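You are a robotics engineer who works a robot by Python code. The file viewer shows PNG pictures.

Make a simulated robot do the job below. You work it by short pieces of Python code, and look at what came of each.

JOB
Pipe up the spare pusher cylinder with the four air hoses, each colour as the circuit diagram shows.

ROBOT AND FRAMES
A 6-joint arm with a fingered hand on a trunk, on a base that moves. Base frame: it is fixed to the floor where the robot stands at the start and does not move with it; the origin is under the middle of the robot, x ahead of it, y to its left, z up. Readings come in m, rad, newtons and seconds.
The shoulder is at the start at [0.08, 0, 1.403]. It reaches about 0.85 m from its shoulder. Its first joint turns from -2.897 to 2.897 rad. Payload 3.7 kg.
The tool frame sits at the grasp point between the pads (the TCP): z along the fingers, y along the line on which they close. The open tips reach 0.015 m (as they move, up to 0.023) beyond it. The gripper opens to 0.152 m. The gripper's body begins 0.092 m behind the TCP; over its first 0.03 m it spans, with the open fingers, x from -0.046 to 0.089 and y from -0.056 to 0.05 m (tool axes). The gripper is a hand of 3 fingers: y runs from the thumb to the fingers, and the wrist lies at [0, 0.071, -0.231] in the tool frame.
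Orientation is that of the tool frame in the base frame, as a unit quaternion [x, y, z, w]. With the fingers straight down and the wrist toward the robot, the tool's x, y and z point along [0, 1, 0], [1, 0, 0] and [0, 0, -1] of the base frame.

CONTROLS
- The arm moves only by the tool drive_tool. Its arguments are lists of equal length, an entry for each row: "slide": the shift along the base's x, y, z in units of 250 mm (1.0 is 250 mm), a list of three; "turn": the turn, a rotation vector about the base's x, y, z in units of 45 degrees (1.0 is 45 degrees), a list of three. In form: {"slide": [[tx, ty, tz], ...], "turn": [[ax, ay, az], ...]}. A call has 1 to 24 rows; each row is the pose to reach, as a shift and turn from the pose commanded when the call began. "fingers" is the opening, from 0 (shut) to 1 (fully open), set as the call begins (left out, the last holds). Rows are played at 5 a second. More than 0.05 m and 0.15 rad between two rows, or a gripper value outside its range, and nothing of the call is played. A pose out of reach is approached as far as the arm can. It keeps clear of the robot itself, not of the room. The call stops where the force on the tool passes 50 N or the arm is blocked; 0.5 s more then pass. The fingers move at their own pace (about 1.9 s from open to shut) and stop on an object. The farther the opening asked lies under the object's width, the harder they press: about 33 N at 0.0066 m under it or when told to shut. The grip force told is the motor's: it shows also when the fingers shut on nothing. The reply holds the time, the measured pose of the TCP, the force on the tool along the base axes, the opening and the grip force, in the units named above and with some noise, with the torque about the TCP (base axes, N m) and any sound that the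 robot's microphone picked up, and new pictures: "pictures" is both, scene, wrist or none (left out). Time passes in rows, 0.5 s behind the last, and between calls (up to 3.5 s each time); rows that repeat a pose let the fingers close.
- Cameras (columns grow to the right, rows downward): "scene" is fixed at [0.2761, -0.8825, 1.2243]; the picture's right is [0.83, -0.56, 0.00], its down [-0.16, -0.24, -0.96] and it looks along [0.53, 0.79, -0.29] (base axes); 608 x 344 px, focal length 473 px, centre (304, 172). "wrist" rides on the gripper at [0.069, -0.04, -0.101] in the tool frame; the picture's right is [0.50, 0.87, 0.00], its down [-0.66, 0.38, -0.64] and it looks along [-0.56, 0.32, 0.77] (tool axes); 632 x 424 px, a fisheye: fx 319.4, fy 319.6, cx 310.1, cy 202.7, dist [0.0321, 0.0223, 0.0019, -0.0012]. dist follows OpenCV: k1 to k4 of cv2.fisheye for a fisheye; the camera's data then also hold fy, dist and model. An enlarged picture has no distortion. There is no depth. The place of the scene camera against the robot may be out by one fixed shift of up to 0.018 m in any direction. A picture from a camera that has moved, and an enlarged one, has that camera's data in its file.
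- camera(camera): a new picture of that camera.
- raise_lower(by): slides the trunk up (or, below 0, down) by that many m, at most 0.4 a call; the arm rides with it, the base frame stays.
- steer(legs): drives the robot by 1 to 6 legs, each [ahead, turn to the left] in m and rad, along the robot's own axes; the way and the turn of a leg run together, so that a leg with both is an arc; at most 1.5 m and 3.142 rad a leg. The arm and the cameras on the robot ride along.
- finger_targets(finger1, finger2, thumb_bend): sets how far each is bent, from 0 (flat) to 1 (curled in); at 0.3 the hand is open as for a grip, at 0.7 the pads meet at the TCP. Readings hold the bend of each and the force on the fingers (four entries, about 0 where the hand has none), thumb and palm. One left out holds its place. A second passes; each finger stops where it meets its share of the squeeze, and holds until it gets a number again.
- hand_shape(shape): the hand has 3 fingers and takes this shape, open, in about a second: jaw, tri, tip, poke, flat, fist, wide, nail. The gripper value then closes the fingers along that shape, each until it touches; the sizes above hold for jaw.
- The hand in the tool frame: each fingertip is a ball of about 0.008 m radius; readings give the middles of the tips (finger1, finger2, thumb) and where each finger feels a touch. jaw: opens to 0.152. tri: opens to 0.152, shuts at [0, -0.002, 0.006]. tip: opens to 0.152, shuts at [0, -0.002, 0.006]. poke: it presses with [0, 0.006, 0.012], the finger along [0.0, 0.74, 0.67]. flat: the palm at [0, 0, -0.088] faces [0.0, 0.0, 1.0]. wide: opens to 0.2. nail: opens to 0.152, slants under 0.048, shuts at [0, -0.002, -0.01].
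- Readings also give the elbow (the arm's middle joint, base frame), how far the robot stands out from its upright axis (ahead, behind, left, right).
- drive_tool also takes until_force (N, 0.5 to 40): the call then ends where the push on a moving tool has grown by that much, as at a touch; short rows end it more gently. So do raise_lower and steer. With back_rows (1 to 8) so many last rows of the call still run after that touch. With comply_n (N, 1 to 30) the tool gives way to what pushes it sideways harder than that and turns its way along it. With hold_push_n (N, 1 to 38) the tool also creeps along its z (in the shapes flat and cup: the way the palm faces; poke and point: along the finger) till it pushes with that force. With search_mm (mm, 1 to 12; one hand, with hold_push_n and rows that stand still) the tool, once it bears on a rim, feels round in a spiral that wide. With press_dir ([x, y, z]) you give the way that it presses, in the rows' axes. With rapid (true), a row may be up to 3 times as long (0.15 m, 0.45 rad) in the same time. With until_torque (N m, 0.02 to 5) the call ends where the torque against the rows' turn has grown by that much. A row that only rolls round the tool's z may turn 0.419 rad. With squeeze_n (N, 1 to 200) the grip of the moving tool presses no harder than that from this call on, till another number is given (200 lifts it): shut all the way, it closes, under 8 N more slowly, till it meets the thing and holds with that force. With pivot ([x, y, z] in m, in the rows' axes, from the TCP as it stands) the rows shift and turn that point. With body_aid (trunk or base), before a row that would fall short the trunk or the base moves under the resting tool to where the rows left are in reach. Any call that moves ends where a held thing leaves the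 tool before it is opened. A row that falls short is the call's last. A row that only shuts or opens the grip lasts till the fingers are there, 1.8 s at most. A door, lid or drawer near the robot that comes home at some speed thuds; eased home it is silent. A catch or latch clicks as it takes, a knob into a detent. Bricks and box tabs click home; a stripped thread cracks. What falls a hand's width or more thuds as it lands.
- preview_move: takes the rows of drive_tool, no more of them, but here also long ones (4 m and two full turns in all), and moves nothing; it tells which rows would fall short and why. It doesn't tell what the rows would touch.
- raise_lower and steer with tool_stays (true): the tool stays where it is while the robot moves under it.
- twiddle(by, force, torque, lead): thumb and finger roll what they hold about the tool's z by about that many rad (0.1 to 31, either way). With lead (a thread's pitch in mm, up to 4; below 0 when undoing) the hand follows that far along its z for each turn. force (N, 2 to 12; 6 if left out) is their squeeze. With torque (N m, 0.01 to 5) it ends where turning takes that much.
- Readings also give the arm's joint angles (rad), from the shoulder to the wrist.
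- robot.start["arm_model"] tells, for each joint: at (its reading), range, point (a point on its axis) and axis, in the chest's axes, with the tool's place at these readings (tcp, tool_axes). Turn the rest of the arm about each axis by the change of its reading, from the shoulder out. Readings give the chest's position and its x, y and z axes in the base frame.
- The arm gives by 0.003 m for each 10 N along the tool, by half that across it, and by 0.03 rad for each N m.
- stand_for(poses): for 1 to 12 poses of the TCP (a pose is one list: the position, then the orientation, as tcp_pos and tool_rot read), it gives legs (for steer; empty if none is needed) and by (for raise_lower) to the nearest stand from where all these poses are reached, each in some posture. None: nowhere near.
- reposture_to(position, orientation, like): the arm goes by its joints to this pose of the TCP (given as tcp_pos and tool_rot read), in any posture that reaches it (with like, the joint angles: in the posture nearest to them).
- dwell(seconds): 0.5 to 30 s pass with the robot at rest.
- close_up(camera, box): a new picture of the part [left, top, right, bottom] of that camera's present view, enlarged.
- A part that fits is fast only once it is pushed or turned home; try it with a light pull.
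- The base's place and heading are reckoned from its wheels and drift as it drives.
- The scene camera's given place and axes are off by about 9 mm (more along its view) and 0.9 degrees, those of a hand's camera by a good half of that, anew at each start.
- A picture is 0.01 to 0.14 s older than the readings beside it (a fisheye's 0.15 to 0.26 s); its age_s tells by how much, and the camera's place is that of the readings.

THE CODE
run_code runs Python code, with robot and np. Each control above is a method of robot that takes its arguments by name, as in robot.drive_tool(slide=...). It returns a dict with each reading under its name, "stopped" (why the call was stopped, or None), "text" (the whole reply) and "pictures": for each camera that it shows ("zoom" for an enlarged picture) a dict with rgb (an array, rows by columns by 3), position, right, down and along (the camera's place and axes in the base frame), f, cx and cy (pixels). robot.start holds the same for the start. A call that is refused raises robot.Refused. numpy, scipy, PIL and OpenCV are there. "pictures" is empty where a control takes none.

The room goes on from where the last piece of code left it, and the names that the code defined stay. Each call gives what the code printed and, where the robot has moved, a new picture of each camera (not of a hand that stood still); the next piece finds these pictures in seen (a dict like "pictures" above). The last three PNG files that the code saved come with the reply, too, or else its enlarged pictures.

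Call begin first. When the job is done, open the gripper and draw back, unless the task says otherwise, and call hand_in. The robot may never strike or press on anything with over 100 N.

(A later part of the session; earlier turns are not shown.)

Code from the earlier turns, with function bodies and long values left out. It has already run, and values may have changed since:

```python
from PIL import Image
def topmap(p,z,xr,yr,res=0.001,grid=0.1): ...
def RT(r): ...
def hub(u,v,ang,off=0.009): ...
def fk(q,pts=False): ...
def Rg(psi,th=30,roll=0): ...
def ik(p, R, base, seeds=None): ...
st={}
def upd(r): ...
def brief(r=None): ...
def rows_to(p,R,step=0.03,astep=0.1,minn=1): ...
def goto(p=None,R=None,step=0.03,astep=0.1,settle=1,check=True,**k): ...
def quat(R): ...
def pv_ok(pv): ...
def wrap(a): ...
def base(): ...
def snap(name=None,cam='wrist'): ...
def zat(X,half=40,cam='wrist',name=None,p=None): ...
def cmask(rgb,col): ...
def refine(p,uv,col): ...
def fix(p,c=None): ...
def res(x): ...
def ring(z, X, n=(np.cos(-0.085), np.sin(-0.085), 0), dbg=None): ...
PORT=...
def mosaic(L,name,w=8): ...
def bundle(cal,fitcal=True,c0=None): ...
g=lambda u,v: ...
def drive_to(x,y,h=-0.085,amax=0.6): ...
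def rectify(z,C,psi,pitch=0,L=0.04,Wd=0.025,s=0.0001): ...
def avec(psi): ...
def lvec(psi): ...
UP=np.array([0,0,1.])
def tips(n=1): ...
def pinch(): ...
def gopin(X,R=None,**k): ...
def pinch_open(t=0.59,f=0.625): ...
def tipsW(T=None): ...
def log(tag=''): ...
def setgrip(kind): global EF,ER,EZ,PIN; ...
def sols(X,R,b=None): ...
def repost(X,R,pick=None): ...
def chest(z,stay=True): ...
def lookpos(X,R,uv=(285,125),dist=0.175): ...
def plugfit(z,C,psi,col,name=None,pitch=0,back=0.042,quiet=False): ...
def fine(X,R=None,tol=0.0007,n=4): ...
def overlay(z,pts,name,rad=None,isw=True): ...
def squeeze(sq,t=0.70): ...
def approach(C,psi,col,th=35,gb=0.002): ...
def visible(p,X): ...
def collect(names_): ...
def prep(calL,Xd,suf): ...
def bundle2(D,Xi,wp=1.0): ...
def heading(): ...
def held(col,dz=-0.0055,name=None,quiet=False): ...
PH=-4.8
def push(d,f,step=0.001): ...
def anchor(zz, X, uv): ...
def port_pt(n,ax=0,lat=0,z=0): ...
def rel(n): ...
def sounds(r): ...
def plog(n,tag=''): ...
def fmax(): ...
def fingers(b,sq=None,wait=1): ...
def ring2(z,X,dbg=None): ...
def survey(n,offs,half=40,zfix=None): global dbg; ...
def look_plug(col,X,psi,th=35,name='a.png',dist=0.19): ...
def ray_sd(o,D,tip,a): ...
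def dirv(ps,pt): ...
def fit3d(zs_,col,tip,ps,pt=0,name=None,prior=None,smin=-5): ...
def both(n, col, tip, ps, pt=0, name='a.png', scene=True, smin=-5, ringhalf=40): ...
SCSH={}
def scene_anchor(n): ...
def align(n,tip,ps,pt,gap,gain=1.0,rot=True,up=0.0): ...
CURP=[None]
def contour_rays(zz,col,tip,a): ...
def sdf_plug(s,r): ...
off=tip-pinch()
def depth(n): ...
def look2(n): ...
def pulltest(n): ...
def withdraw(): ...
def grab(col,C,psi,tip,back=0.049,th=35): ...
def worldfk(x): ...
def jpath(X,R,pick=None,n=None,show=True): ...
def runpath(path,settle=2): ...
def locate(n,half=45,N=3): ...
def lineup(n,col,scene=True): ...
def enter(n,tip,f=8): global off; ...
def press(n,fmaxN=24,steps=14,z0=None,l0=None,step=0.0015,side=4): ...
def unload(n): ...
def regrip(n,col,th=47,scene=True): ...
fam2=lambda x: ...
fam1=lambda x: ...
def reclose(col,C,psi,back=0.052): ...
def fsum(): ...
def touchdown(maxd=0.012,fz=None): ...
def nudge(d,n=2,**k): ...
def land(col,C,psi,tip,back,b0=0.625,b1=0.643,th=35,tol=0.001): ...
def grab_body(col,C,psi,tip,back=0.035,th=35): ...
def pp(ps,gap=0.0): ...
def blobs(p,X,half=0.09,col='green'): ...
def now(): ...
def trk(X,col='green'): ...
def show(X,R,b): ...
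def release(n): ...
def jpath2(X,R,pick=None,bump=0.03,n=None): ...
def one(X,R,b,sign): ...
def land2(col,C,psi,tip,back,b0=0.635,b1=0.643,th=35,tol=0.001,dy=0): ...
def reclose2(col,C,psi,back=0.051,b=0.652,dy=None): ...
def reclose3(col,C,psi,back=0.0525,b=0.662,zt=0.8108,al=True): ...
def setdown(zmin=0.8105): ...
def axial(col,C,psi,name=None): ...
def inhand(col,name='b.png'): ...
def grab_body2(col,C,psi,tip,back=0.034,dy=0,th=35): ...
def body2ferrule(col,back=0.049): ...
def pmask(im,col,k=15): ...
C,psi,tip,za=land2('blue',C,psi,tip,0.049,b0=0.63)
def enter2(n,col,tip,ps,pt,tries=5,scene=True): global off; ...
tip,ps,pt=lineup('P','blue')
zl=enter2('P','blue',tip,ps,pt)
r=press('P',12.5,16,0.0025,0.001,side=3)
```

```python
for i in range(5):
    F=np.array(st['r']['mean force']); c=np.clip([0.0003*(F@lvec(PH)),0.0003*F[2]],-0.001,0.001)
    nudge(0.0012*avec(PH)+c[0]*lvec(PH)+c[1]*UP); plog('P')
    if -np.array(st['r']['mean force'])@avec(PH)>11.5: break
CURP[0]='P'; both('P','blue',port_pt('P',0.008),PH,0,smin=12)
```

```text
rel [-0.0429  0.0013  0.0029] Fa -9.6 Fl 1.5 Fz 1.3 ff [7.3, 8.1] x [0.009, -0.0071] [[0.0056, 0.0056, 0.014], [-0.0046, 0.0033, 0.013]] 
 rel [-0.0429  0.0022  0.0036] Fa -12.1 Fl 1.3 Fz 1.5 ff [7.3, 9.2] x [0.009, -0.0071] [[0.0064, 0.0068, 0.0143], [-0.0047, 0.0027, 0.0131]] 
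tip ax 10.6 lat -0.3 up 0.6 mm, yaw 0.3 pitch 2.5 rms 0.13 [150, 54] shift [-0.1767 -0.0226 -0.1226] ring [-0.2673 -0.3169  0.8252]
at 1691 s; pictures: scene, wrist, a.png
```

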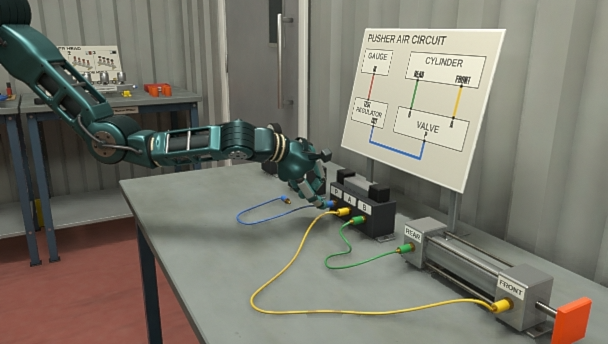

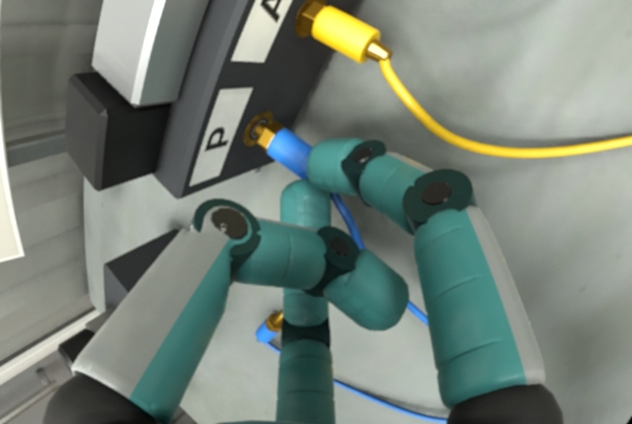

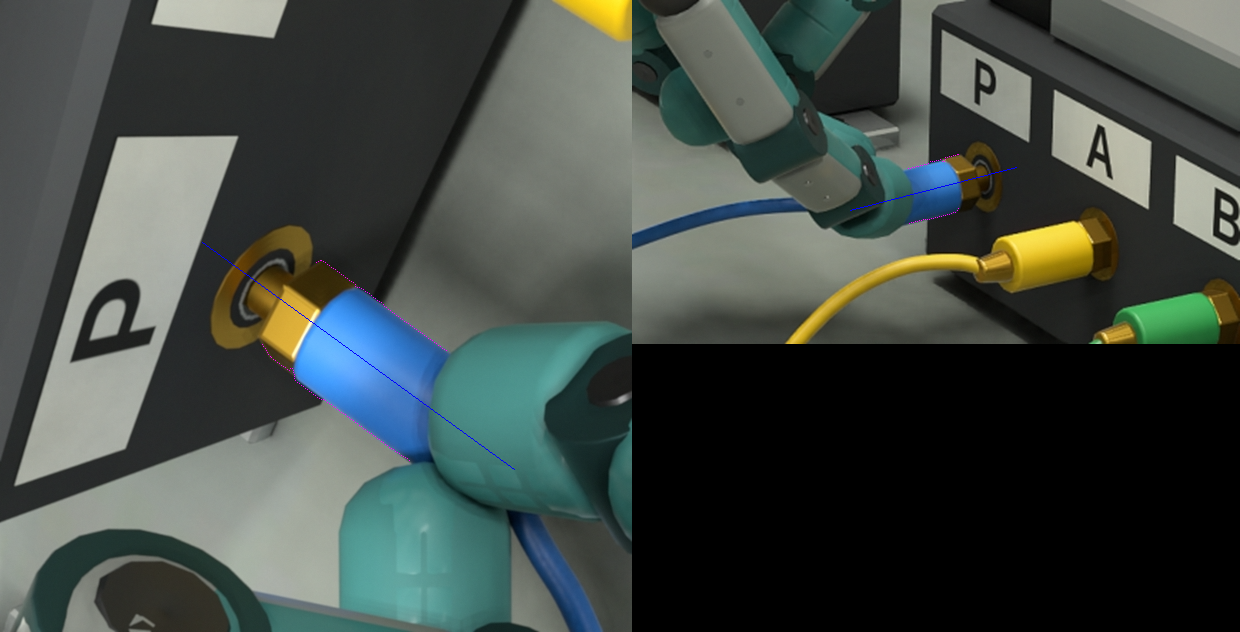

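```python
regrip('P','blue',th=45); r=press('P',21,16,z0=0,l0=0); print(r, st['r'].get('heard')); look2('P'); brief()
```

```text
unloaded rel [-0.0429  0.0018  0.0038] Fa -0.7 Fl 0.0 Fz 1.4 ff [6.0, 6.4] x [0.0079, -0.0051] [[0.0037, 0.0081, 0.014], [-0.0027, 0.0041, 0.0132]] 
tip ax 10.0 lat -0.3 up 0.2 mm, yaw -0.1 pitch 1.2 rms 0.18 [178, 87] shift [-0.6664  0.8431 -0.1618] ring [ 0.0029 -1.2301  0.8778]
[-0.0004  0.     -0.0004] [-0.0442  0.      0.0004]
 rel [-0.0442 -0.0001  0.0004] Fa -3.7 Fl -0.4 Fz 0.1 ff [3.4, 0.9] x [0.0084, -0.0084] [[0.0027, 0.0056, 0.0089], [-0.0024, 0.0062, 0.009]] 
 rel [-0.0439 -0.0001  0.0003] Fa -2.6 Fl 0.0 Fz 0.1 ff [6.5, 3.6] x [0.007, -0.0083] [[0.0024, 0.0065, 0.0078], [-0.0028, 0.0061, 0.0082]] 
0 rel [-0.0442 -0.0014  0.0001] Fa -5.2 Fl -0.3 Fz -0.2 ff [7.1, 4.2] x [0.007, -0.0083] [[0.0032, 0.005, 0.0085], [-0.0033, 0.0063, 0.0075]] 
1 rel [-0.0441 -0.0013  0.0002] Fa -7.2 Fl -0.9 Fz 0.3 ff [9.0, 4.2] x [0.007, -0.0083] [[0.0038, 0.0035, 0.0107], [-0.0032, 0.0056, 0.0085]] 
2 rel [-0.0436 -0.0005  0.0017] Fa -8.7 Fl -0.7 Fz 1.0 ff [9.3, 5.6] x [0.0085, -0.0083] [[0.0059, 0.0043, 0.0132], [-0.006, 0.004, 0.0135]] 
3 rel [-0.0431 -0.0005  0.0014] Fa -11.8 Fl -0.7 Fz 1.0 ff [11.4, 7.0] x [0.0085, -0.0081] [[0.0057, 0.0038, 0.0129], [-0.0057, 0.0037, 0.0136]] 
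4 rel [-0.0425  0.0001  0.0001] Fa -13.3 Fl -0.9 Fz 0.9 ff [13.1, 7.3] x [0.0085, -0.0074] [[0.006, 0.0051, 0.0139], [-0.0066, 0.0038, 0.0137]] 
5 rel [-0.0398  0.0003  0.0001] Fa -13.7 Fl 0.2 Fz 1.9 ff [8.7, 5.2] x [0.0085, -0.0078] [[0.0057, 0.0038, 0.0146], [-0.0059, 0.004, 0.0122]] 
NUDGE {'heard': 'snap'}
6 rel [-0.039  -0.0001  0.0025] Fa -13.0 Fl 0.3 Fz 2.1 ff [8.3, 6.4] x [0.0085, -0.0093] [[0.006, 0.0038, 0.014], [-0.0057, 0.0033, 0.0123]] {'heard': 'snap'}
True snap
t 1713.2 p [0.8655, -0.0697, 0.8538] F [-12.95, 1.41, 2.12] q [0.67, 0.606, 0.0, 0.995, -1.745, 0.707, -1.412] bend [0.7, 0.69, 1.0] ff [8.3, 6.4, 0.0, 0.0, 0.0, 0.1] stop None {'heard': 'snap'}
at 1713 s; pictures: scene, wrist, a.png, b.png, c.png
```

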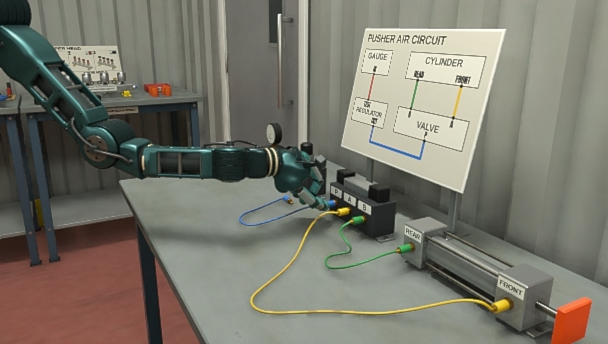

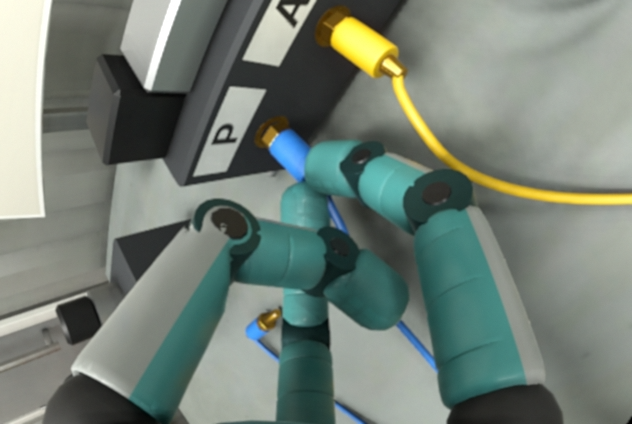

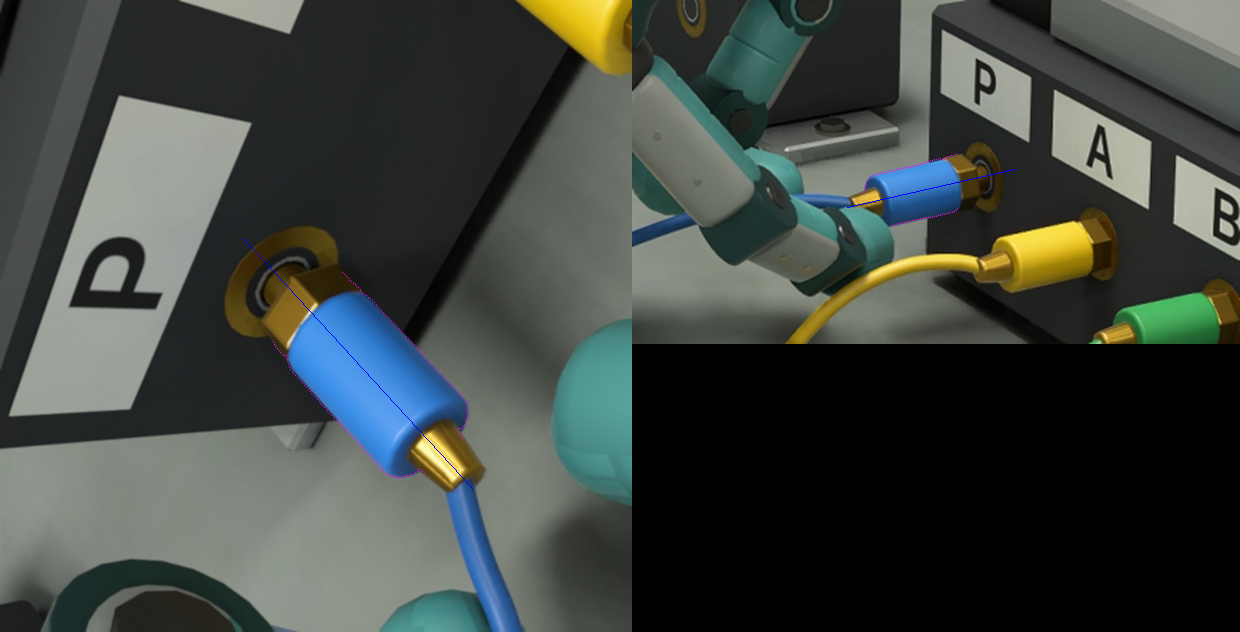

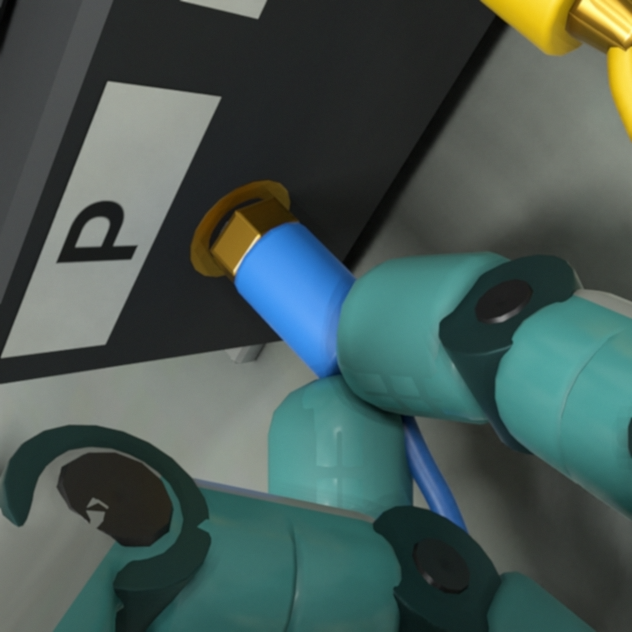

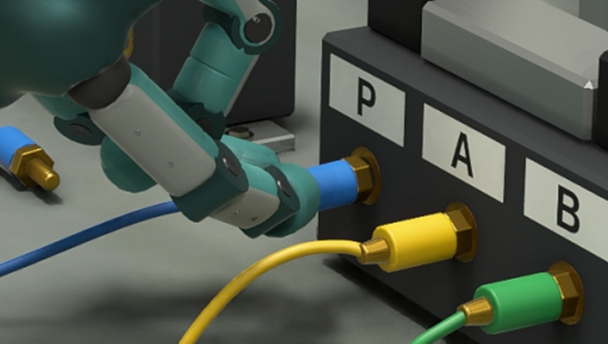

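```python
for i in range(3):
    nudge(0.0015*avec(PH)-0.0004*UP); plog('P','more')
    if -np.array(st['r']['mean force'])@avec(PH)>16.5: break
pulltest('P'); release('P'); zat(PORT['P']+[-0.03,-0.03,0],18,'scene','c.png')
R=Rg(-80,33); X=np.array([0.85,0.095,0.8075]); path=jpath2([0.78,0.08,0.90],Rg(-50,33),pick=fam2,bump=0.02)
```

```text
more rel [-0.0371 -0.0011  0.0006] Fa -14.3 Fl -0.3 Fz 2.4 ff [9.6, 7.1] x [0.0085, -0.0093] [[0.0062, 0.0039, 0.014], [-0.0062, 0.0039, 0.0135]] 
more rel [-0.0367 -0.0014  0.0005] Fa -17.1 Fl 0.5 Fz 3.5 ff [10.4, 8.9] x [0.0082, -0.0093] [[0.0058, 0.0043, 0.0139], [-0.0075, 0.0041, 0.0138]] 
pull rel [-0.0368 -0.0013  0.0005] Fa -13.0 Fl -0.4 Fz 3.5 ff [9.4, 7.3] x [0.0082, -0.0093] [[0.0063, 0.0041, 0.0145], [-0.0062, 0.0039, 0.0134]] 
pull rel [-0.0369 -0.0011  0.0009] Fa -8.5 Fl -0.8 Fz 2.5 ff [7.1, 5.5] x [0.0082, -0.0093] [[0.0056, 0.0042, 0.014], [-0.0061, 0.0057, 0.0132]] 
pull rel [-0.0372 -0.0008  0.001 ] Fa -6.1 Fl -1.6 Fz 2.1 ff [6.8, 4.3] x [0.0082, -0.0093] [[0.0055, 0.0041, 0.014], [-0.0052, 0.0053, 0.0121]] 
pull rel [-0.0376 -0.0009  0.0001] Fa -0.6 Fl -1.9 Fz 2.7 ff [6.3, 3.1] x [0.0082, -0.0076] [[0.0064, 0.0031, 0.0149], [-0.0039, 0.0059, 0.0107]] 
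pull rel [-0.0385 -0.0004 -0.    ] Fa 2.1 Fl -2.8 Fz 2.5 ff [6.5, 2.3] x [0.0068, -0.0091] [[0.0066, 0.0026, 0.013], [-0.0014, 0.0062, 0.0086]] 
 pin [ 0.8242 -0.0641  0.8997] F [0.19, 0.31, -0.37] f1 [0.0226 0.013  0.0057] f2 [-0.0205  0.0121  0.0065] th [-0.0008  0.0303 -0.0401] ff [0.0, 0.0] 0.0 Wz [0.8963 0.8967 0.9165] 
[ 0.72  0.46  1.45 -1.98  0.81 -1.06] pinch [ 0.823 -0.061  0.901] wrist [ 0.608 -0.037  1.015] z [ 0.73 -0.09 -0.67] y [-0.67  0.06 -0.74]
[ 0.63  0.25  1.61 -1.76  0.48 -1.32] pinch [ 0.816 -0.037  0.911] wrist [0.59  0.032 0.974] z [ 0.83 -0.27 -0.49] y [-0.49  0.09 -0.87]
[ 0.49  0.14  1.71 -1.55  0.15 -1.57] pinch [ 0.808 -0.013  0.918] wrist [0.593 0.095 0.957] z [ 0.82 -0.41 -0.41] y [-0.37  0.16 -0.91]
[ 0.33  0.09  1.79 -1.33 -0.18 -1.83] pinch [0.801 0.011 0.92 ] wrist [0.605 0.15  0.963] z [ 0.75 -0.52 -0.42] y [-0.32  0.27 -0.91]
[ 0.19  0.11  1.86 -1.12 -0.51 -2.08] pinch [0.794 0.035 0.916] wrist [0.621 0.192 0.988] z [ 0.64 -0.56 -0.52] y [-0.34  0.41 -0.85]
[ 0.11  0.19  1.92 -0.9  -0.84 -2.34] pinch [0.786 0.059 0.909] wrist [0.641 0.216 1.026] z [ 0.51 -0.52 -0.69] y [-0.42  0.55 -0.72]
at 1727 s; pictures: scene, wrist, c.png
```

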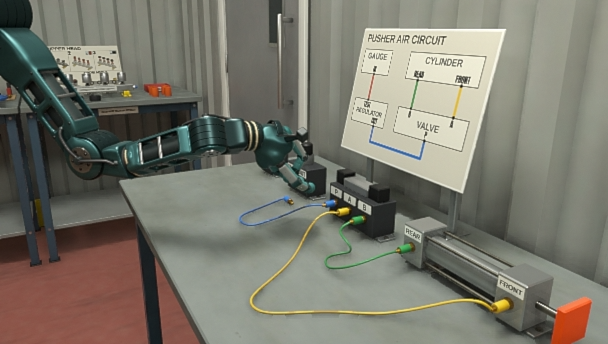

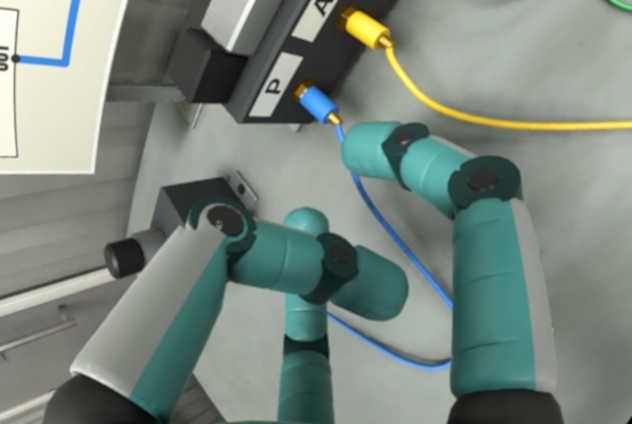

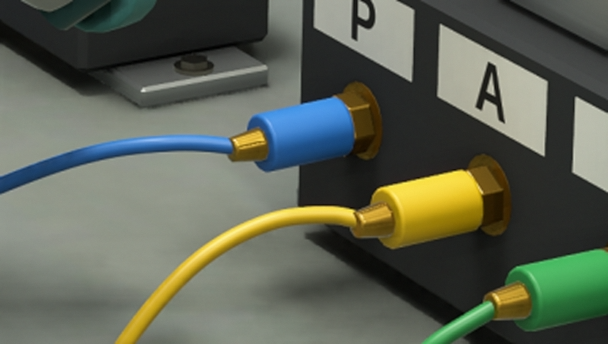

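```python
runpath(path); chest(1.16,True); R=Rg(-80,33); gopin([0.825,0.14,0.885],R,step=0.015,settle=2); tips(); brief()
p=snap('a.png'); Image.fromarray(topmap(fix(p),0.8075,(0.74,0.96),(-0.02,0.22),res=0.0004,grid=0.02)).save('b.png'); o=blobs(p,[0.86,0.08],0.08,'blue')[0]; print(o)
z=zat(o[0][0],65); C,psi,tip=plugfit(z,o[0][0],o[0][1],'blue','c.png')
```

```text
PATH None {'out of reach, approached as far as the arm can': "row 19 (row 19: the arm can't take that pose from this posture; short by 0.004 m and 0.017 rad)"}
t 1741.2 p [0.826, 0.1345, 0.8933] F [0.32, 0.07, -0.43] q [-0.168, 0.709, 0.0, 1.475, -1.258, -1.649, -2.189] bend [0.61, 0.61, 1.0] ff [0.0, 0.0, 0.0, 0.1, 0.0, 0.0] stop None {}
[(array([0.8646, 0.0761, 0.8075]), np.float64(-102.47933179609619))]
plug C [0.8646 0.0758 0.8075] psi -98.9 tip [0.8596 0.0437 0.8075] w stem 6.62 body 14.77 n 95/169
at 1741 s; pictures: scene, wrist, a.png, b.png, c.png
```

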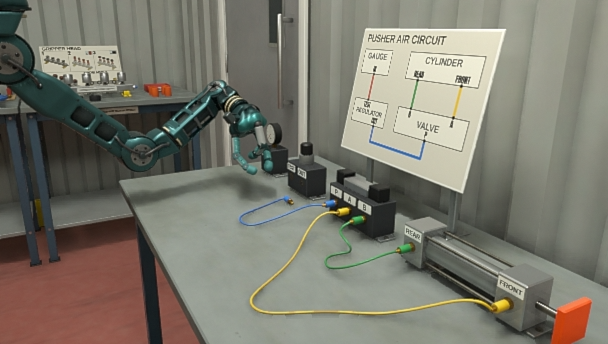

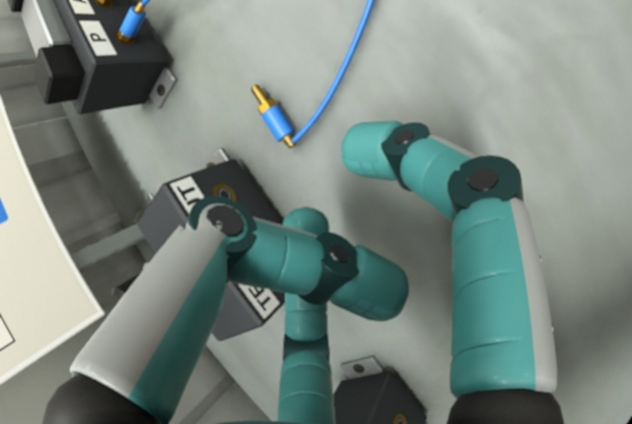

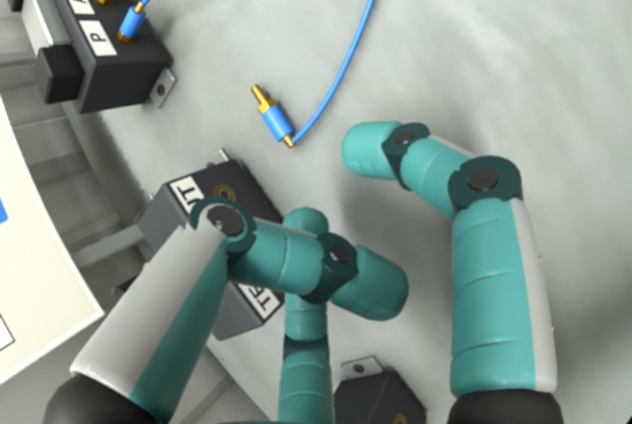

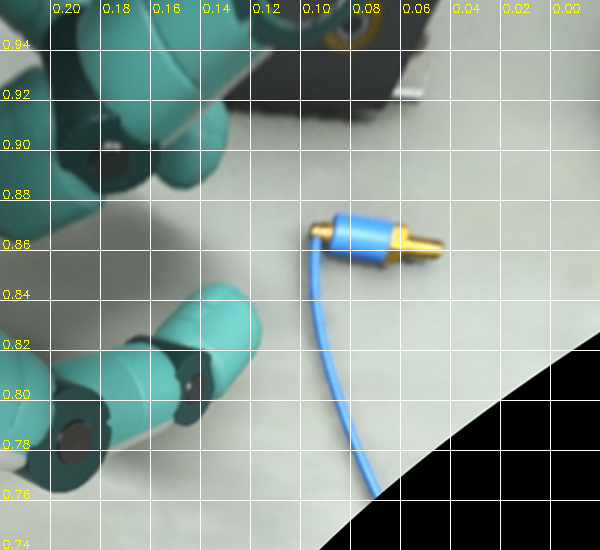

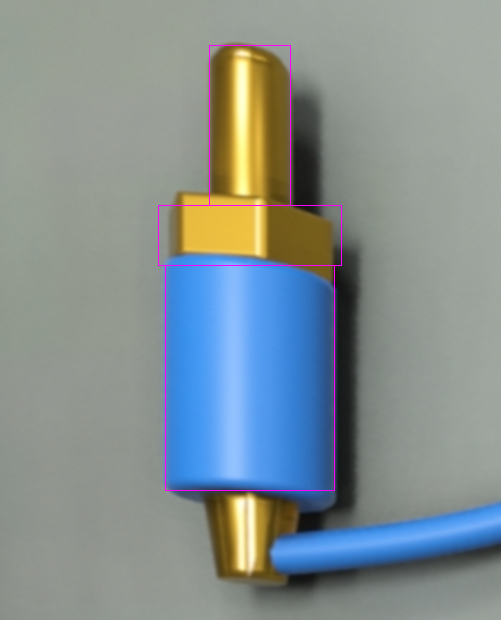

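```python
fingers(0.70,8,1); R=Rg(-58,22); chest(1.22,True); gopin([0.75,0.07,0.90],R,step=0.02,settle=2); chest(1.28,True); tips()
p=snap('a.png'); Image.fromarray(topmap(fix(p),0.805,(0.62,0.92),(-0.12,0.18),res=0.0006,grid=0.05)).save('b.png')
z=zat(np.array([0.77,0.03,0.81]),36,'scene'); z['position']=z['position']+SCSH['P']; Image.fromarray(topmap(z,0.804,(0.62,0.92),(-0.12,0.18),res=0.0006,grid=0.05)).save('c.png')
```

```text
at 1749 s; pictures: scene, wrist, a.png, b.png, c.png
```

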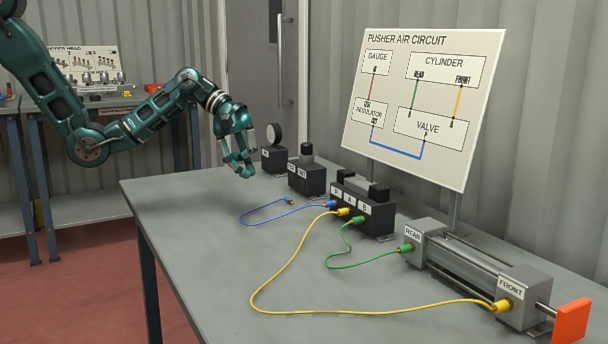

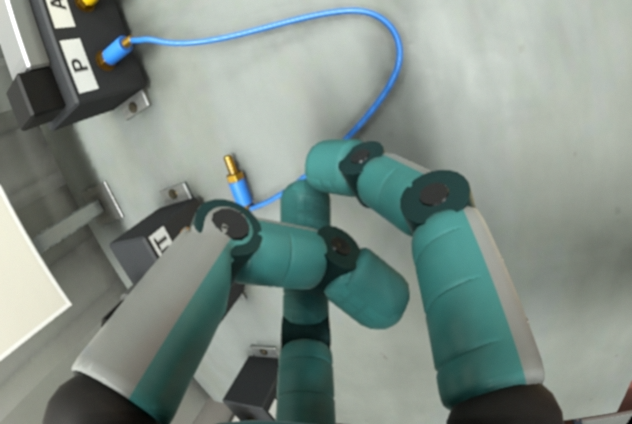

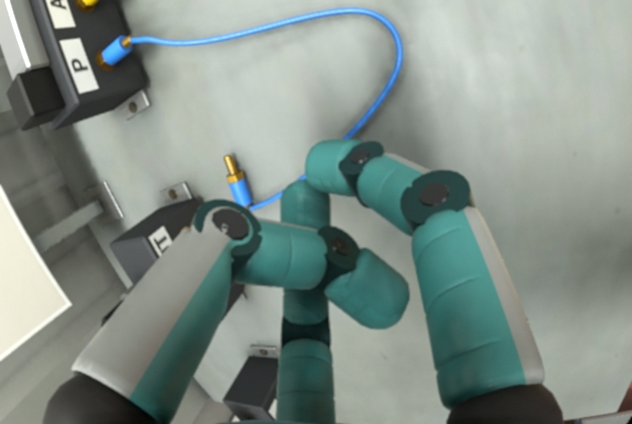

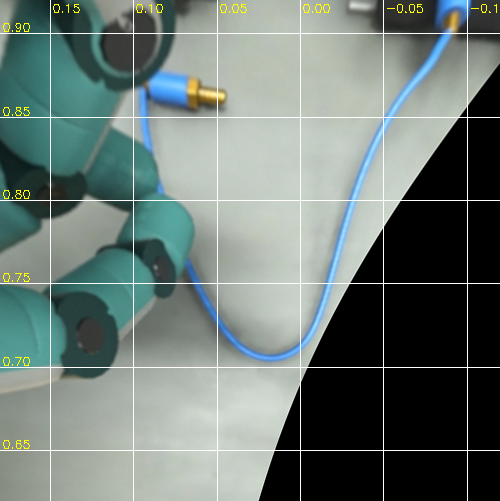

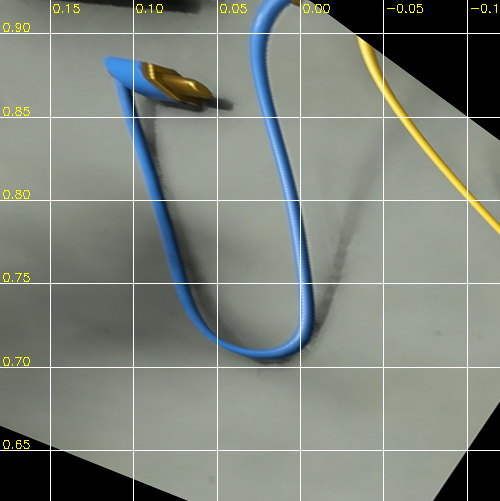

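```python
gopin([0.748,0.028,0.83],R,step=0.012); gopin([0.748,0.028,0.8128],R,step=0.003,settle=2); log()
gopin([0.71,0.033,0.8128],R,step=0.004); gopin([0.686,0.04,0.8128],R,step=0.003,settle=2); log(); z1=zat(np.array([0.80,0.04,0.82]),32,'scene','c.png')
gopin(pinch()+[0.02,-0.004,0.002],step=0.006); gopin(pinch()+[0.01,0,0.06],step=0.012); fingers(0.61,12); chest(1.2,True)
gopin([0.81,0.13,0.885],Rg(-82,33),step=0.015,settle=2); chest(1.16,True); tips()
p=snap('a.png'); o=blobs(p,[0.83,0.08],0.08,'blue')[0]; print(o)
z=zat(o[0][0],65); C,psi,tip=plugfit(z,o[0][0],o[0][1],'blue','b.png'); brief()
```

```text
pin [0.7486 0.0273 0.8109] F [0.13, -0.27, 0.0] f1 [0.0084 0.0047 0.0071] f2 [-0.0076  0.0045  0.0075] th [-0.0005  0.027  -0.0453] ff [0.0, 0.0] 0.0 Wz [0.8106 0.8102 0.851 ] 
 pin [0.6871 0.0405 0.8128] F [0.28, -0.26, -0.22] f1 [0.0076 0.0042 0.0062] f2 [-0.0076  0.0045  0.0075] th [ 0.0003  0.0279 -0.044 ] ff [0.0, 0.1] 0.0 Wz [0.8135 0.8123 0.8513] 
[(array([0.8327, 0.0778, 0.8075]), np.float64(-107.1060509468161))]
plug C [0.8325 0.0776 0.8075] psi -103.9 tip [0.8247 0.046  0.8075] w stem 6.78 body 14.70 n 95/169
t 1771.0 p [0.8102, 0.1257, 0.8934] F [0.12, 0.14, -0.05] q [-0.152, 0.686, 0.0, 1.532, -1.274, -1.672, -2.22] bend [0.61, 0.61, 1.0] ff [0.0, 0.0, 0.0, 0.0, 0.1, 0.0] stop None {}
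at 1771 s; pictures: scene, wrist, c.png, a.png, b.png
```

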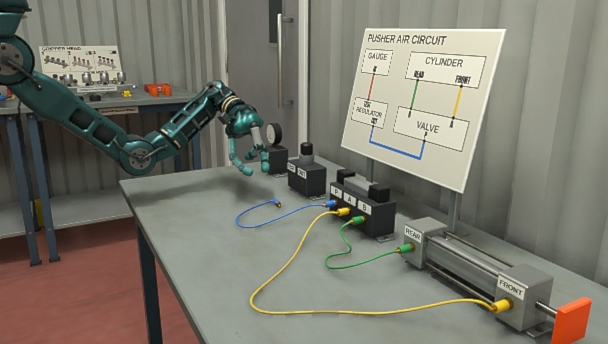

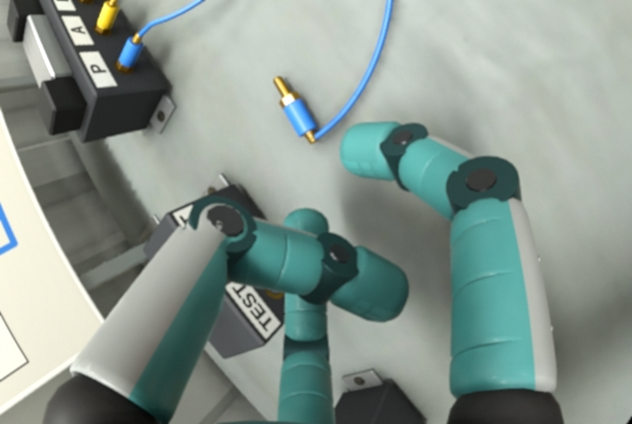

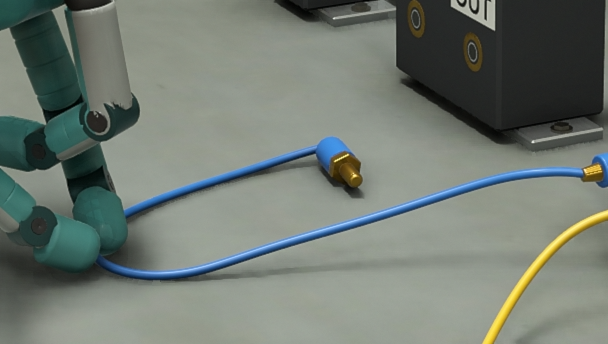

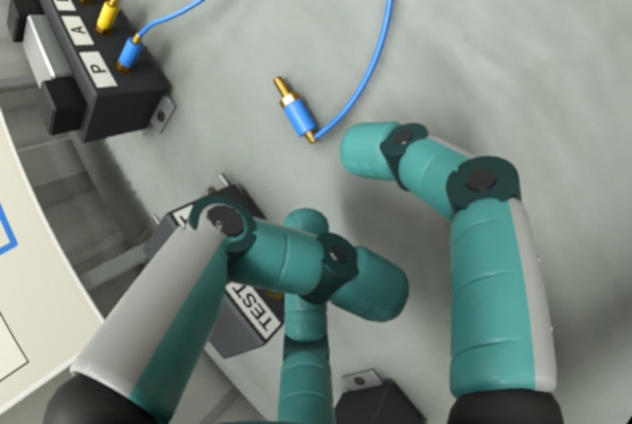

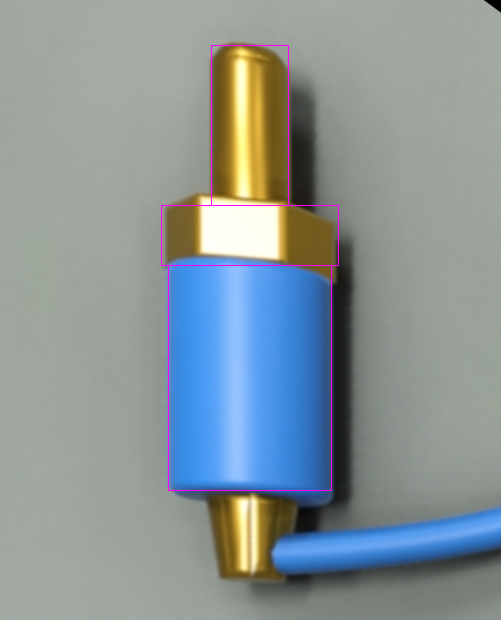

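```python
print(show([0.8325,0.079,0.811],Rg(-95,35),base())); C,psi,tip=grab_body2('blue',C,psi,tip,0.033,dy=9); brief()
```

```text
[[-0.06, 0.84, 0.9, -1.32, -1.65, -1.72]]
above pin [0.8316 0.0771 0.8201] F [-0.09, -0.1, -0.25] f1 [0.0181 0.0119 0.0062] f2 [-0.0192  0.0109  0.0064] th [-0.0002  0.0302 -0.0403] ff [0.0, 0.0] 0.0 Wz [0.8177 0.8179 0.8452] 
PIN behind tip 33.0 mm, rear lateral -1.6 mm, yaw -9.0
PIN behind tip 32.9 mm, rear lateral -0.7 mm, yaw -9.2
PIN behind tip 32.7 mm, rear lateral 0.5 mm, yaw -9.5
down pin [0.8295 0.0764 0.8117] F [0.22, 0.29, 0.39] f1 [0.0173 0.01   0.0056] f2 [-0.017   0.0108  0.0056] th [-0.0002  0.0302 -0.0403] ff [0.3, 0.7] 0.1 Wz [0.8108 0.8103 0.8369] [[0.014, 0.0148, 0.016], [-0.0133, 0.0136, 0.0145], None]
NUDGE stopped in row 3: the held thing left the tool; the commanded pose is now the measured one
light pin [0.8302 0.0777 0.8126] F [0.2, 0.25, 0.52] f1 [0.014  0.0075 0.0074] f2 [-0.015   0.0079  0.007 ] th [-0.0002  0.0302 -0.0403] ff [1.0, 0.9] 0.0 Wz [0.8117 0.8117 0.8378] [[0.0074, 0.0079, 0.0097], [-0.0078, 0.0104, 0.0075], None]
sq pin [0.8306 0.077  0.8128] F [0.46, 1.04, 2.08] f1 [0.0134 0.0071 0.0086] f2 [-0.0137  0.0079  0.0093] th [-0.0002  0.0302 -0.0403] ff [2.8, 3.1] 0.0 Wz [0.8111 0.81   0.838 ] [[0.0054, 0.0079, 0.0103], [-0.0083, 0.009, 0.009], None]
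PIN behind tip 35.0 mm, rear lateral 1.1 mm, yaw -8.1
t 1790.4 p [0.8302, 0.0723, 0.8222] F [0.46, 1.04, 2.08] q [-0.061, 0.808, 0.0, 0.976, -1.318, -1.655, -1.772] bend [0.66, 0.65, 1.0] ff [2.8, 3.1, 0.0, 0.0, 0.0, 0.1] stop None {}
at 1790 s; pictures: scene, wrist, a.png
```

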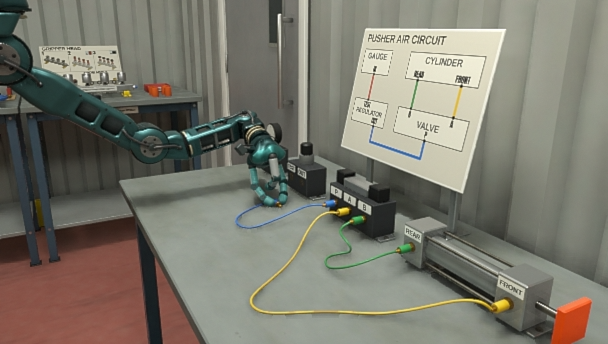

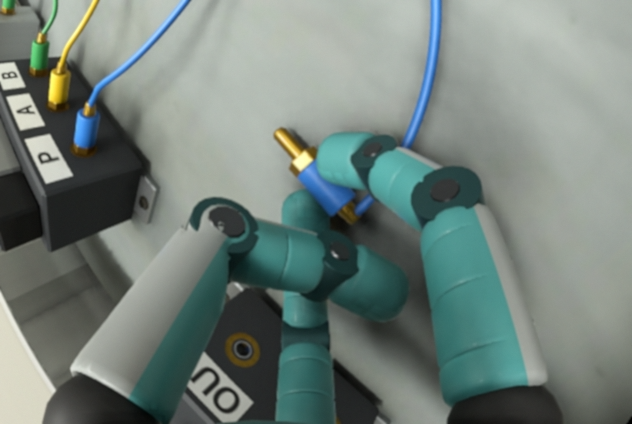

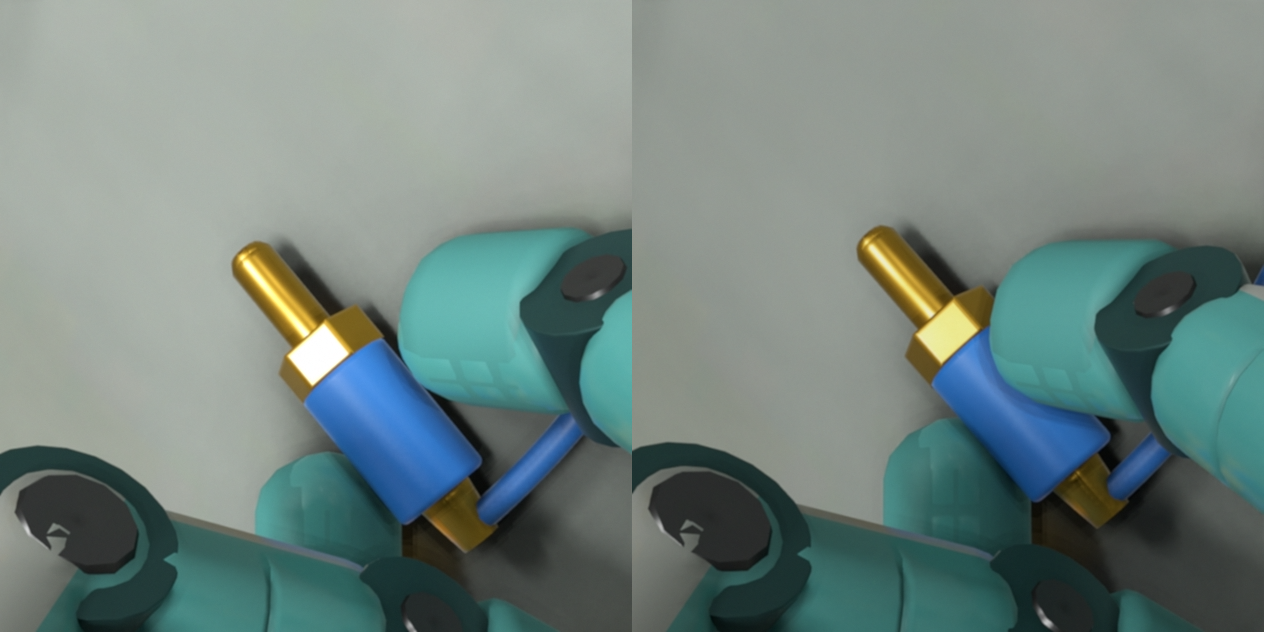

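```python
nudge([-0.002,0,0.006],3); gopin([0.81,0.075,0.835],Rg(-88,35),step=0.007,astep=0.04); chest(1.2,True); gopin([0.79,0.075,0.84],Rg(-50,35),step=0.008,astep=0.05); chest(1.28,True); log()
print(show([0.80,0.09,0.811],Rg(3,35),base()), show(port_pt('OUT',-0.06),Rg(PH,33),base()), show(port_pt('OUT',-0.035),Rg(PH,46),base()))
path=jpath2([0.79,0.09,0.85],Rg(2,37),pick=lambda x:(x[3]>0)*10,bump=0.03); runpath(path); log(); gopin([0.805,0.092,0.83],Rg(2,35),step=0.006,settle=2); zat(np.array([0.80,0.04,0.82]),32,'scene','c.png'); brief()
```

```text
pin [0.7901 0.0752 0.8402] F [0.3, 0.4, 0.0] f1 [0.0134 0.0071 0.0086] f2 [-0.0137  0.0079  0.0093] th [-0.0002  0.0302 -0.0403] ff [2.0, 1.9] 0.0 Wz [0.8384 0.8375 0.8654] [[0.0072, 0.0083, 0.0105], [-0.0063, 0.0093, 0.0098], None]
[[0.49, 0.22, 1.53, 0.98, -0.78, 2.13], [0.49, 0.22, 1.53, -2.16, 0.78, -1.01]] [[0.35, 0.35, 1.48, 0.61, -0.66, 2.53], [0.35, 0.35, 1.48, -2.54, 0.66, -0.61]] [[0.35, 0.32, 1.35, 1.16, -0.42, 1.99], [0.35, 0.32, 1.35, -1.98, 0.42, -1.15]]
[ 0.09  0.19  1.67 -0.94 -0.82 -2.21] pinch [0.79  0.076 0.843] wrist [0.662 0.219 0.993] z [ 0.41 -0.45 -0.8 ] y [-0.52  0.6  -0.61]
[ 0.11  0.07  1.72 -1.16 -0.54 -1.99] pinch [0.79  0.078 0.859] wrist [0.622 0.218 0.967] z [ 0.59 -0.47 -0.65] y [-0.47  0.46 -0.75]
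[ 0.19 -0.    1.74 -1.37 -0.27 -1.77] pinch [0.79 0.08 0.87] wrist [0.593 0.2   0.95 ] z [ 0.72 -0.42 -0.55] y [-0.45  0.33 -0.83]
[ 0.3  -0.02  1.75 -1.58  0.01 -1.55] pinch [0.79  0.083 0.875] wrist [0.574 0.173 0.945] z [ 0.79 -0.33 -0.52] y [-0.47  0.21 -0.85]
[ 0.41 -0.    1.75 -1.8   0.29 -1.33] pinch [0.79  0.085 0.872] wrist [0.567 0.142 0.952] z [ 0.8  -0.21 -0.56] y [-0.54  0.12 -0.83]
[ 0.48  0.07  1.74 -2.01  0.57 -1.11] pinch [0.79  0.088 0.863] wrist [0.573 0.111 0.972] z [ 0.75 -0.09 -0.66] y [-0.66  0.03 -0.75]
[ 0.51  0.19  1.7  -2.22  0.84 -0.89] pinch [0.79 0.09 0.85] wrist [0.599 0.083 1.001] z [ 0.6   0.02 -0.8 ] y [-0.8  -0.03 -0.6 ]
 pin [0.7908 0.0899 0.8498] F [-0.02, 0.03, -0.46] f1 [0.0134 0.0071 0.0086] f2 [-0.0137  0.0079  0.0093] th [-0.0002  0.0302 -0.0403] ff [1.9, 1.7] 0.0 Wz [0.8481 0.8472 0.8736] [[0.0061, 0.0076, 0.0105], [-0.0077, 0.0101, 0.0093], None]
t 1809.3 p [0.8105, 0.0922, 0.8403] F [0.26, 0.15, -0.13] q [0.471, 0.218, 0.0, 1.611, -2.244, 0.803, -0.901] bend [0.66, 0.65, 1.0] ff [1.9, 1.8, 0.0, 0.1, 0.1, 0.0] stop None {}
at 1809 s; pictures: scene, wrist, c.png
```

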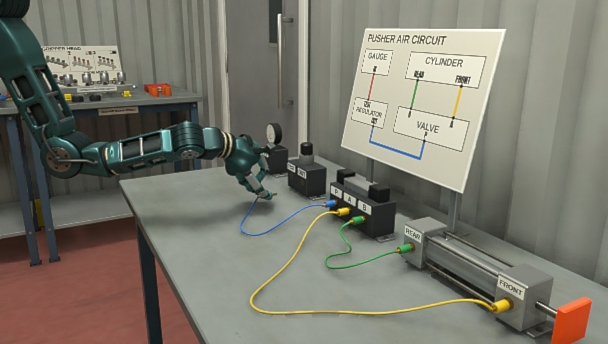

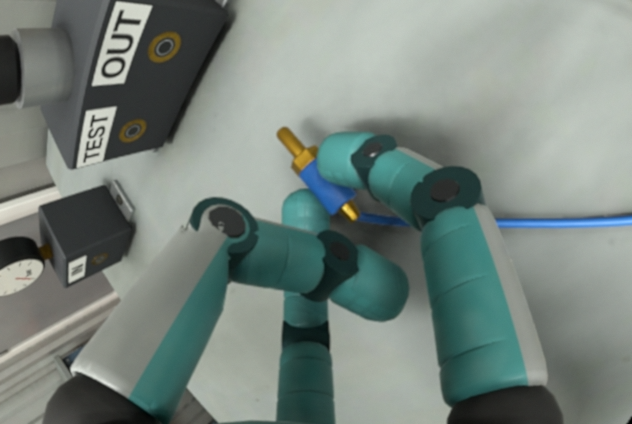

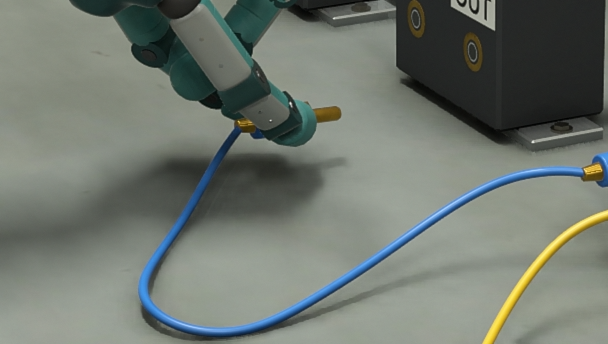

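```python
gopin([0.825,0.088,0.828],Rg(5,35),step=0.006,settle=2); C,psi,tip=body2ferrule('blue',0.0495); brief()
```

```text
on table pin [0.8244 0.0887 0.8126] F [0.52, -0.44, 0.96] f1 [0.0126 0.0069 0.0082] f2 [-0.0137  0.0079  0.0093] th [-0.0002  0.0302 -0.0403] ff [3.1, 2.6] 0.0 Wz [0.8113 0.8098 0.8377] [[0.0058, 0.0077, 0.0102], [-0.007, 0.0101, 0.0096], None]
open pin [0.8244 0.0873 0.8135] F [-0.05, -0.41, 1.05] f1 [0.0163 0.0093 0.0091] f2 [-0.0166  0.009   0.0094] th [ 0.0003  0.03   -0.0398] ff [0.1, 2.2] 0.0 Wz [0.8101 0.81   0.8382] [None, [-0.013, 0.0123, 0.0171], None]
[(array([0.8273, 0.0895, 0.8075]), np.float64(-7.847419186365205))]
plug C [0.8289 0.0887 0.8075] psi -4.8 tip [0.8613 0.086  0.8075] w stem 6.64 body 14.74 n 95/46
PIN behind tip 35.7 mm, rear lateral -0.7 mm, yaw -9.6
PIN behind tip 45.1 mm, rear lateral -1.2 mm, yaw -2.5
PIN behind tip 45.1 mm, rear lateral -1.2 mm, yaw -2.4
PIN behind tip 49.9 mm, rear lateral 0.4 mm, yaw -2.6
ready pin [0.8062 0.0882 0.8108] F [-0.13, -0.34, -0.1] f1 [0.0148 0.0093 0.0062] f2 [-0.015   0.0089  0.0063] th [ 0.0003  0.03   -0.0398] ff [0.6, 0.0] 0.0 Wz [0.8096 0.8099 0.8358] [[0.0117, 0.012, 0.0155], None, None]
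closed pin [0.8057 0.0882 0.8113] F [-0.54, 0.17, 1.87] f1 [0.0076 0.0046 0.0071] f2 [-0.0075  0.0045  0.008 ] th [ 0.0002  0.0289 -0.0427] ff [3.0, 3.5] 0.0 Wz [0.8121 0.8115 0.8394] [[0.0037, 0.0049, 0.0108], [-0.0025, 0.0061, 0.012], None]
PIN behind tip 58.1 mm, rear lateral -0.5 mm, yaw 0.3
t 1826.6 p [0.8104, 0.0878, 0.8206] F [-0.54, 0.17, 1.87] q [0.431, 0.194, 0.0, 1.574, -2.347, 0.656, -0.806] bend [0.69, 0.69, 1.0] ff [3.0, 3.5, 0.0, 0.0, 0.0, 0.1] stop None {}
at 1827 s; pictures: scene, wrist, b.png, a.png
```

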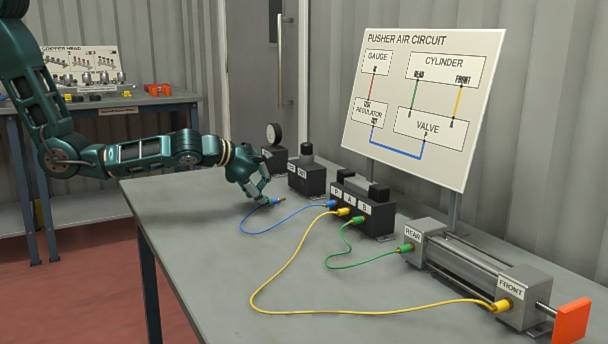

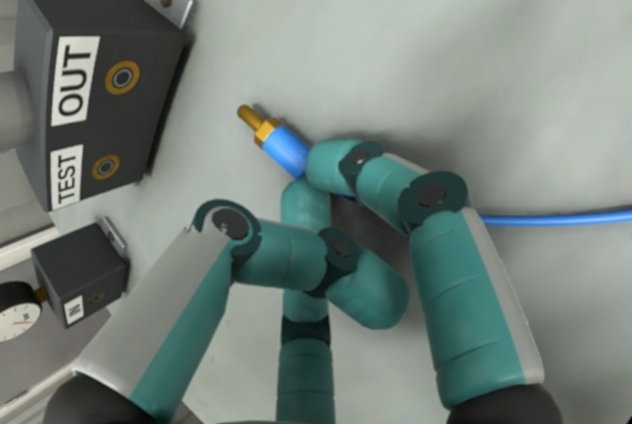

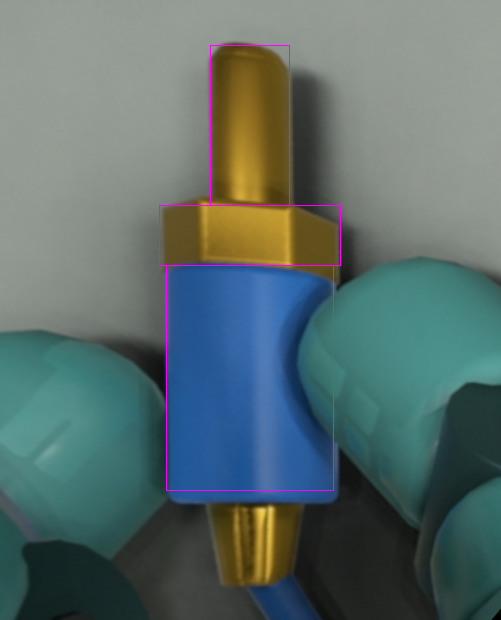

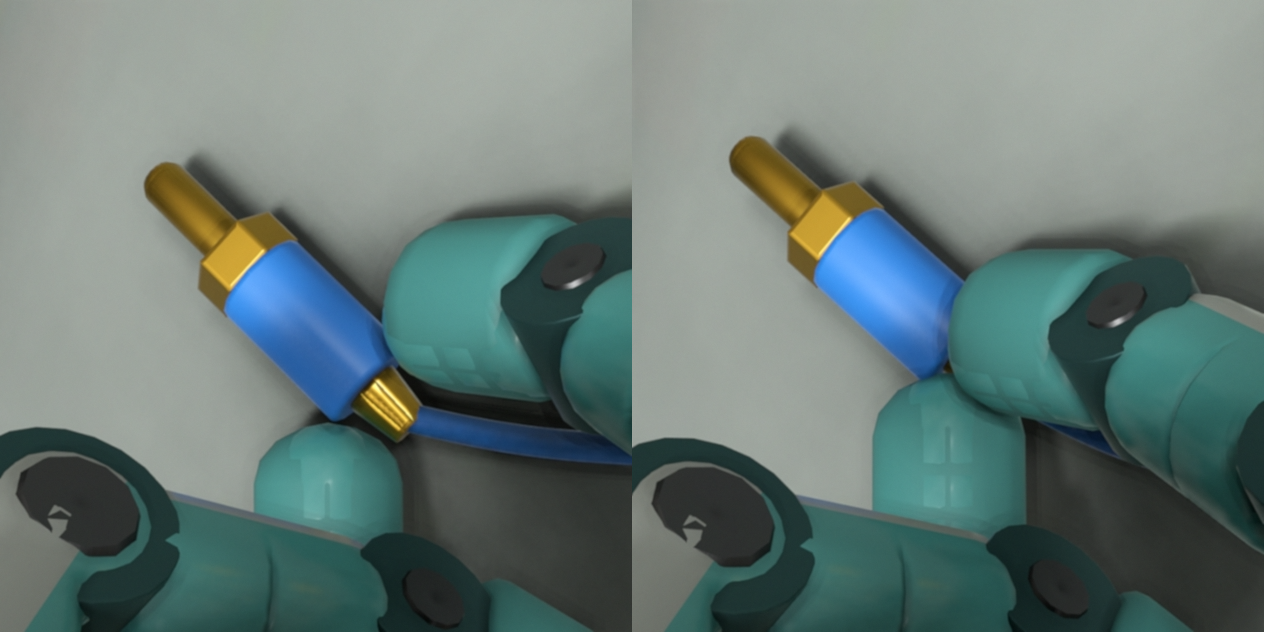

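```python
def reclose4(col,C,psi,back=0.052,b=0.664,zt=0.8107):
    fingers(b,12,2)
    for i in range(6):
        C,psi,tip,ax,lat,z=axial(col,C,psi); e=(ax-back)*avec(psi)+lat*lvec(psi); e[2]=np.clip(zt-pinch()[2],-0.002,0.002)
        if fsum()>0.9: e[2]=max(e[2],0.0005)
        if abs(ax-back)<0.0012 and abs(lat)<0.0013 and abs(e[2])<0.0007 and fsum()<0.9: break
        if i<5: nudge(e,1)
    log('ready')
    fingers(0.70,7,3); log('closed'); C,psi,tip,ax,lat,zb=axial(col,C,psi); Image.fromarray(np.hstack([z['rgb'],zb['rgb']])).save('a.png')
    return C,psi,tip
C,psi,tip=reclose4('blue',C,psi)
```

```text
PIN behind tip 56.2 mm, rear lateral 0.2 mm, yaw 1.2
PIN behind tip 51.6 mm, rear lateral -0.6 mm, yaw 1.0
PIN behind tip 52.0 mm, rear lateral -0.3 mm, yaw 1.1
ready pin [0.8099 0.0881 0.8104] F [0.05, 0.0, 0.69] f1 [0.0127 0.0078 0.0064] f2 [-0.0138  0.0078  0.006 ] th [-0.0003  0.029  -0.0419] ff [0.0, 0.7] 0.0 Wz [0.8099 0.8104 0.8377] [None, [-0.0097, 0.01, 0.0154], None]
closed pin [0.8113 0.0871 0.8097] F [-0.1, -0.03, 0.72] f1 [0.0098 0.0045 0.0071] f2 [-0.0097  0.0052  0.0073] th [-0.0003  0.0282 -0.0455] ff [3.3, 2.9] 0.0 Wz [0.8106 0.8101 0.8405] [[0.0037, 0.0047, 0.009], [-0.0027, 0.0051, 0.009], None]
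PIN behind tip 56.1 mm, rear lateral -0.8 mm, yaw 0.7
at 1835 s; pictures: scene, wrist, a.png
```

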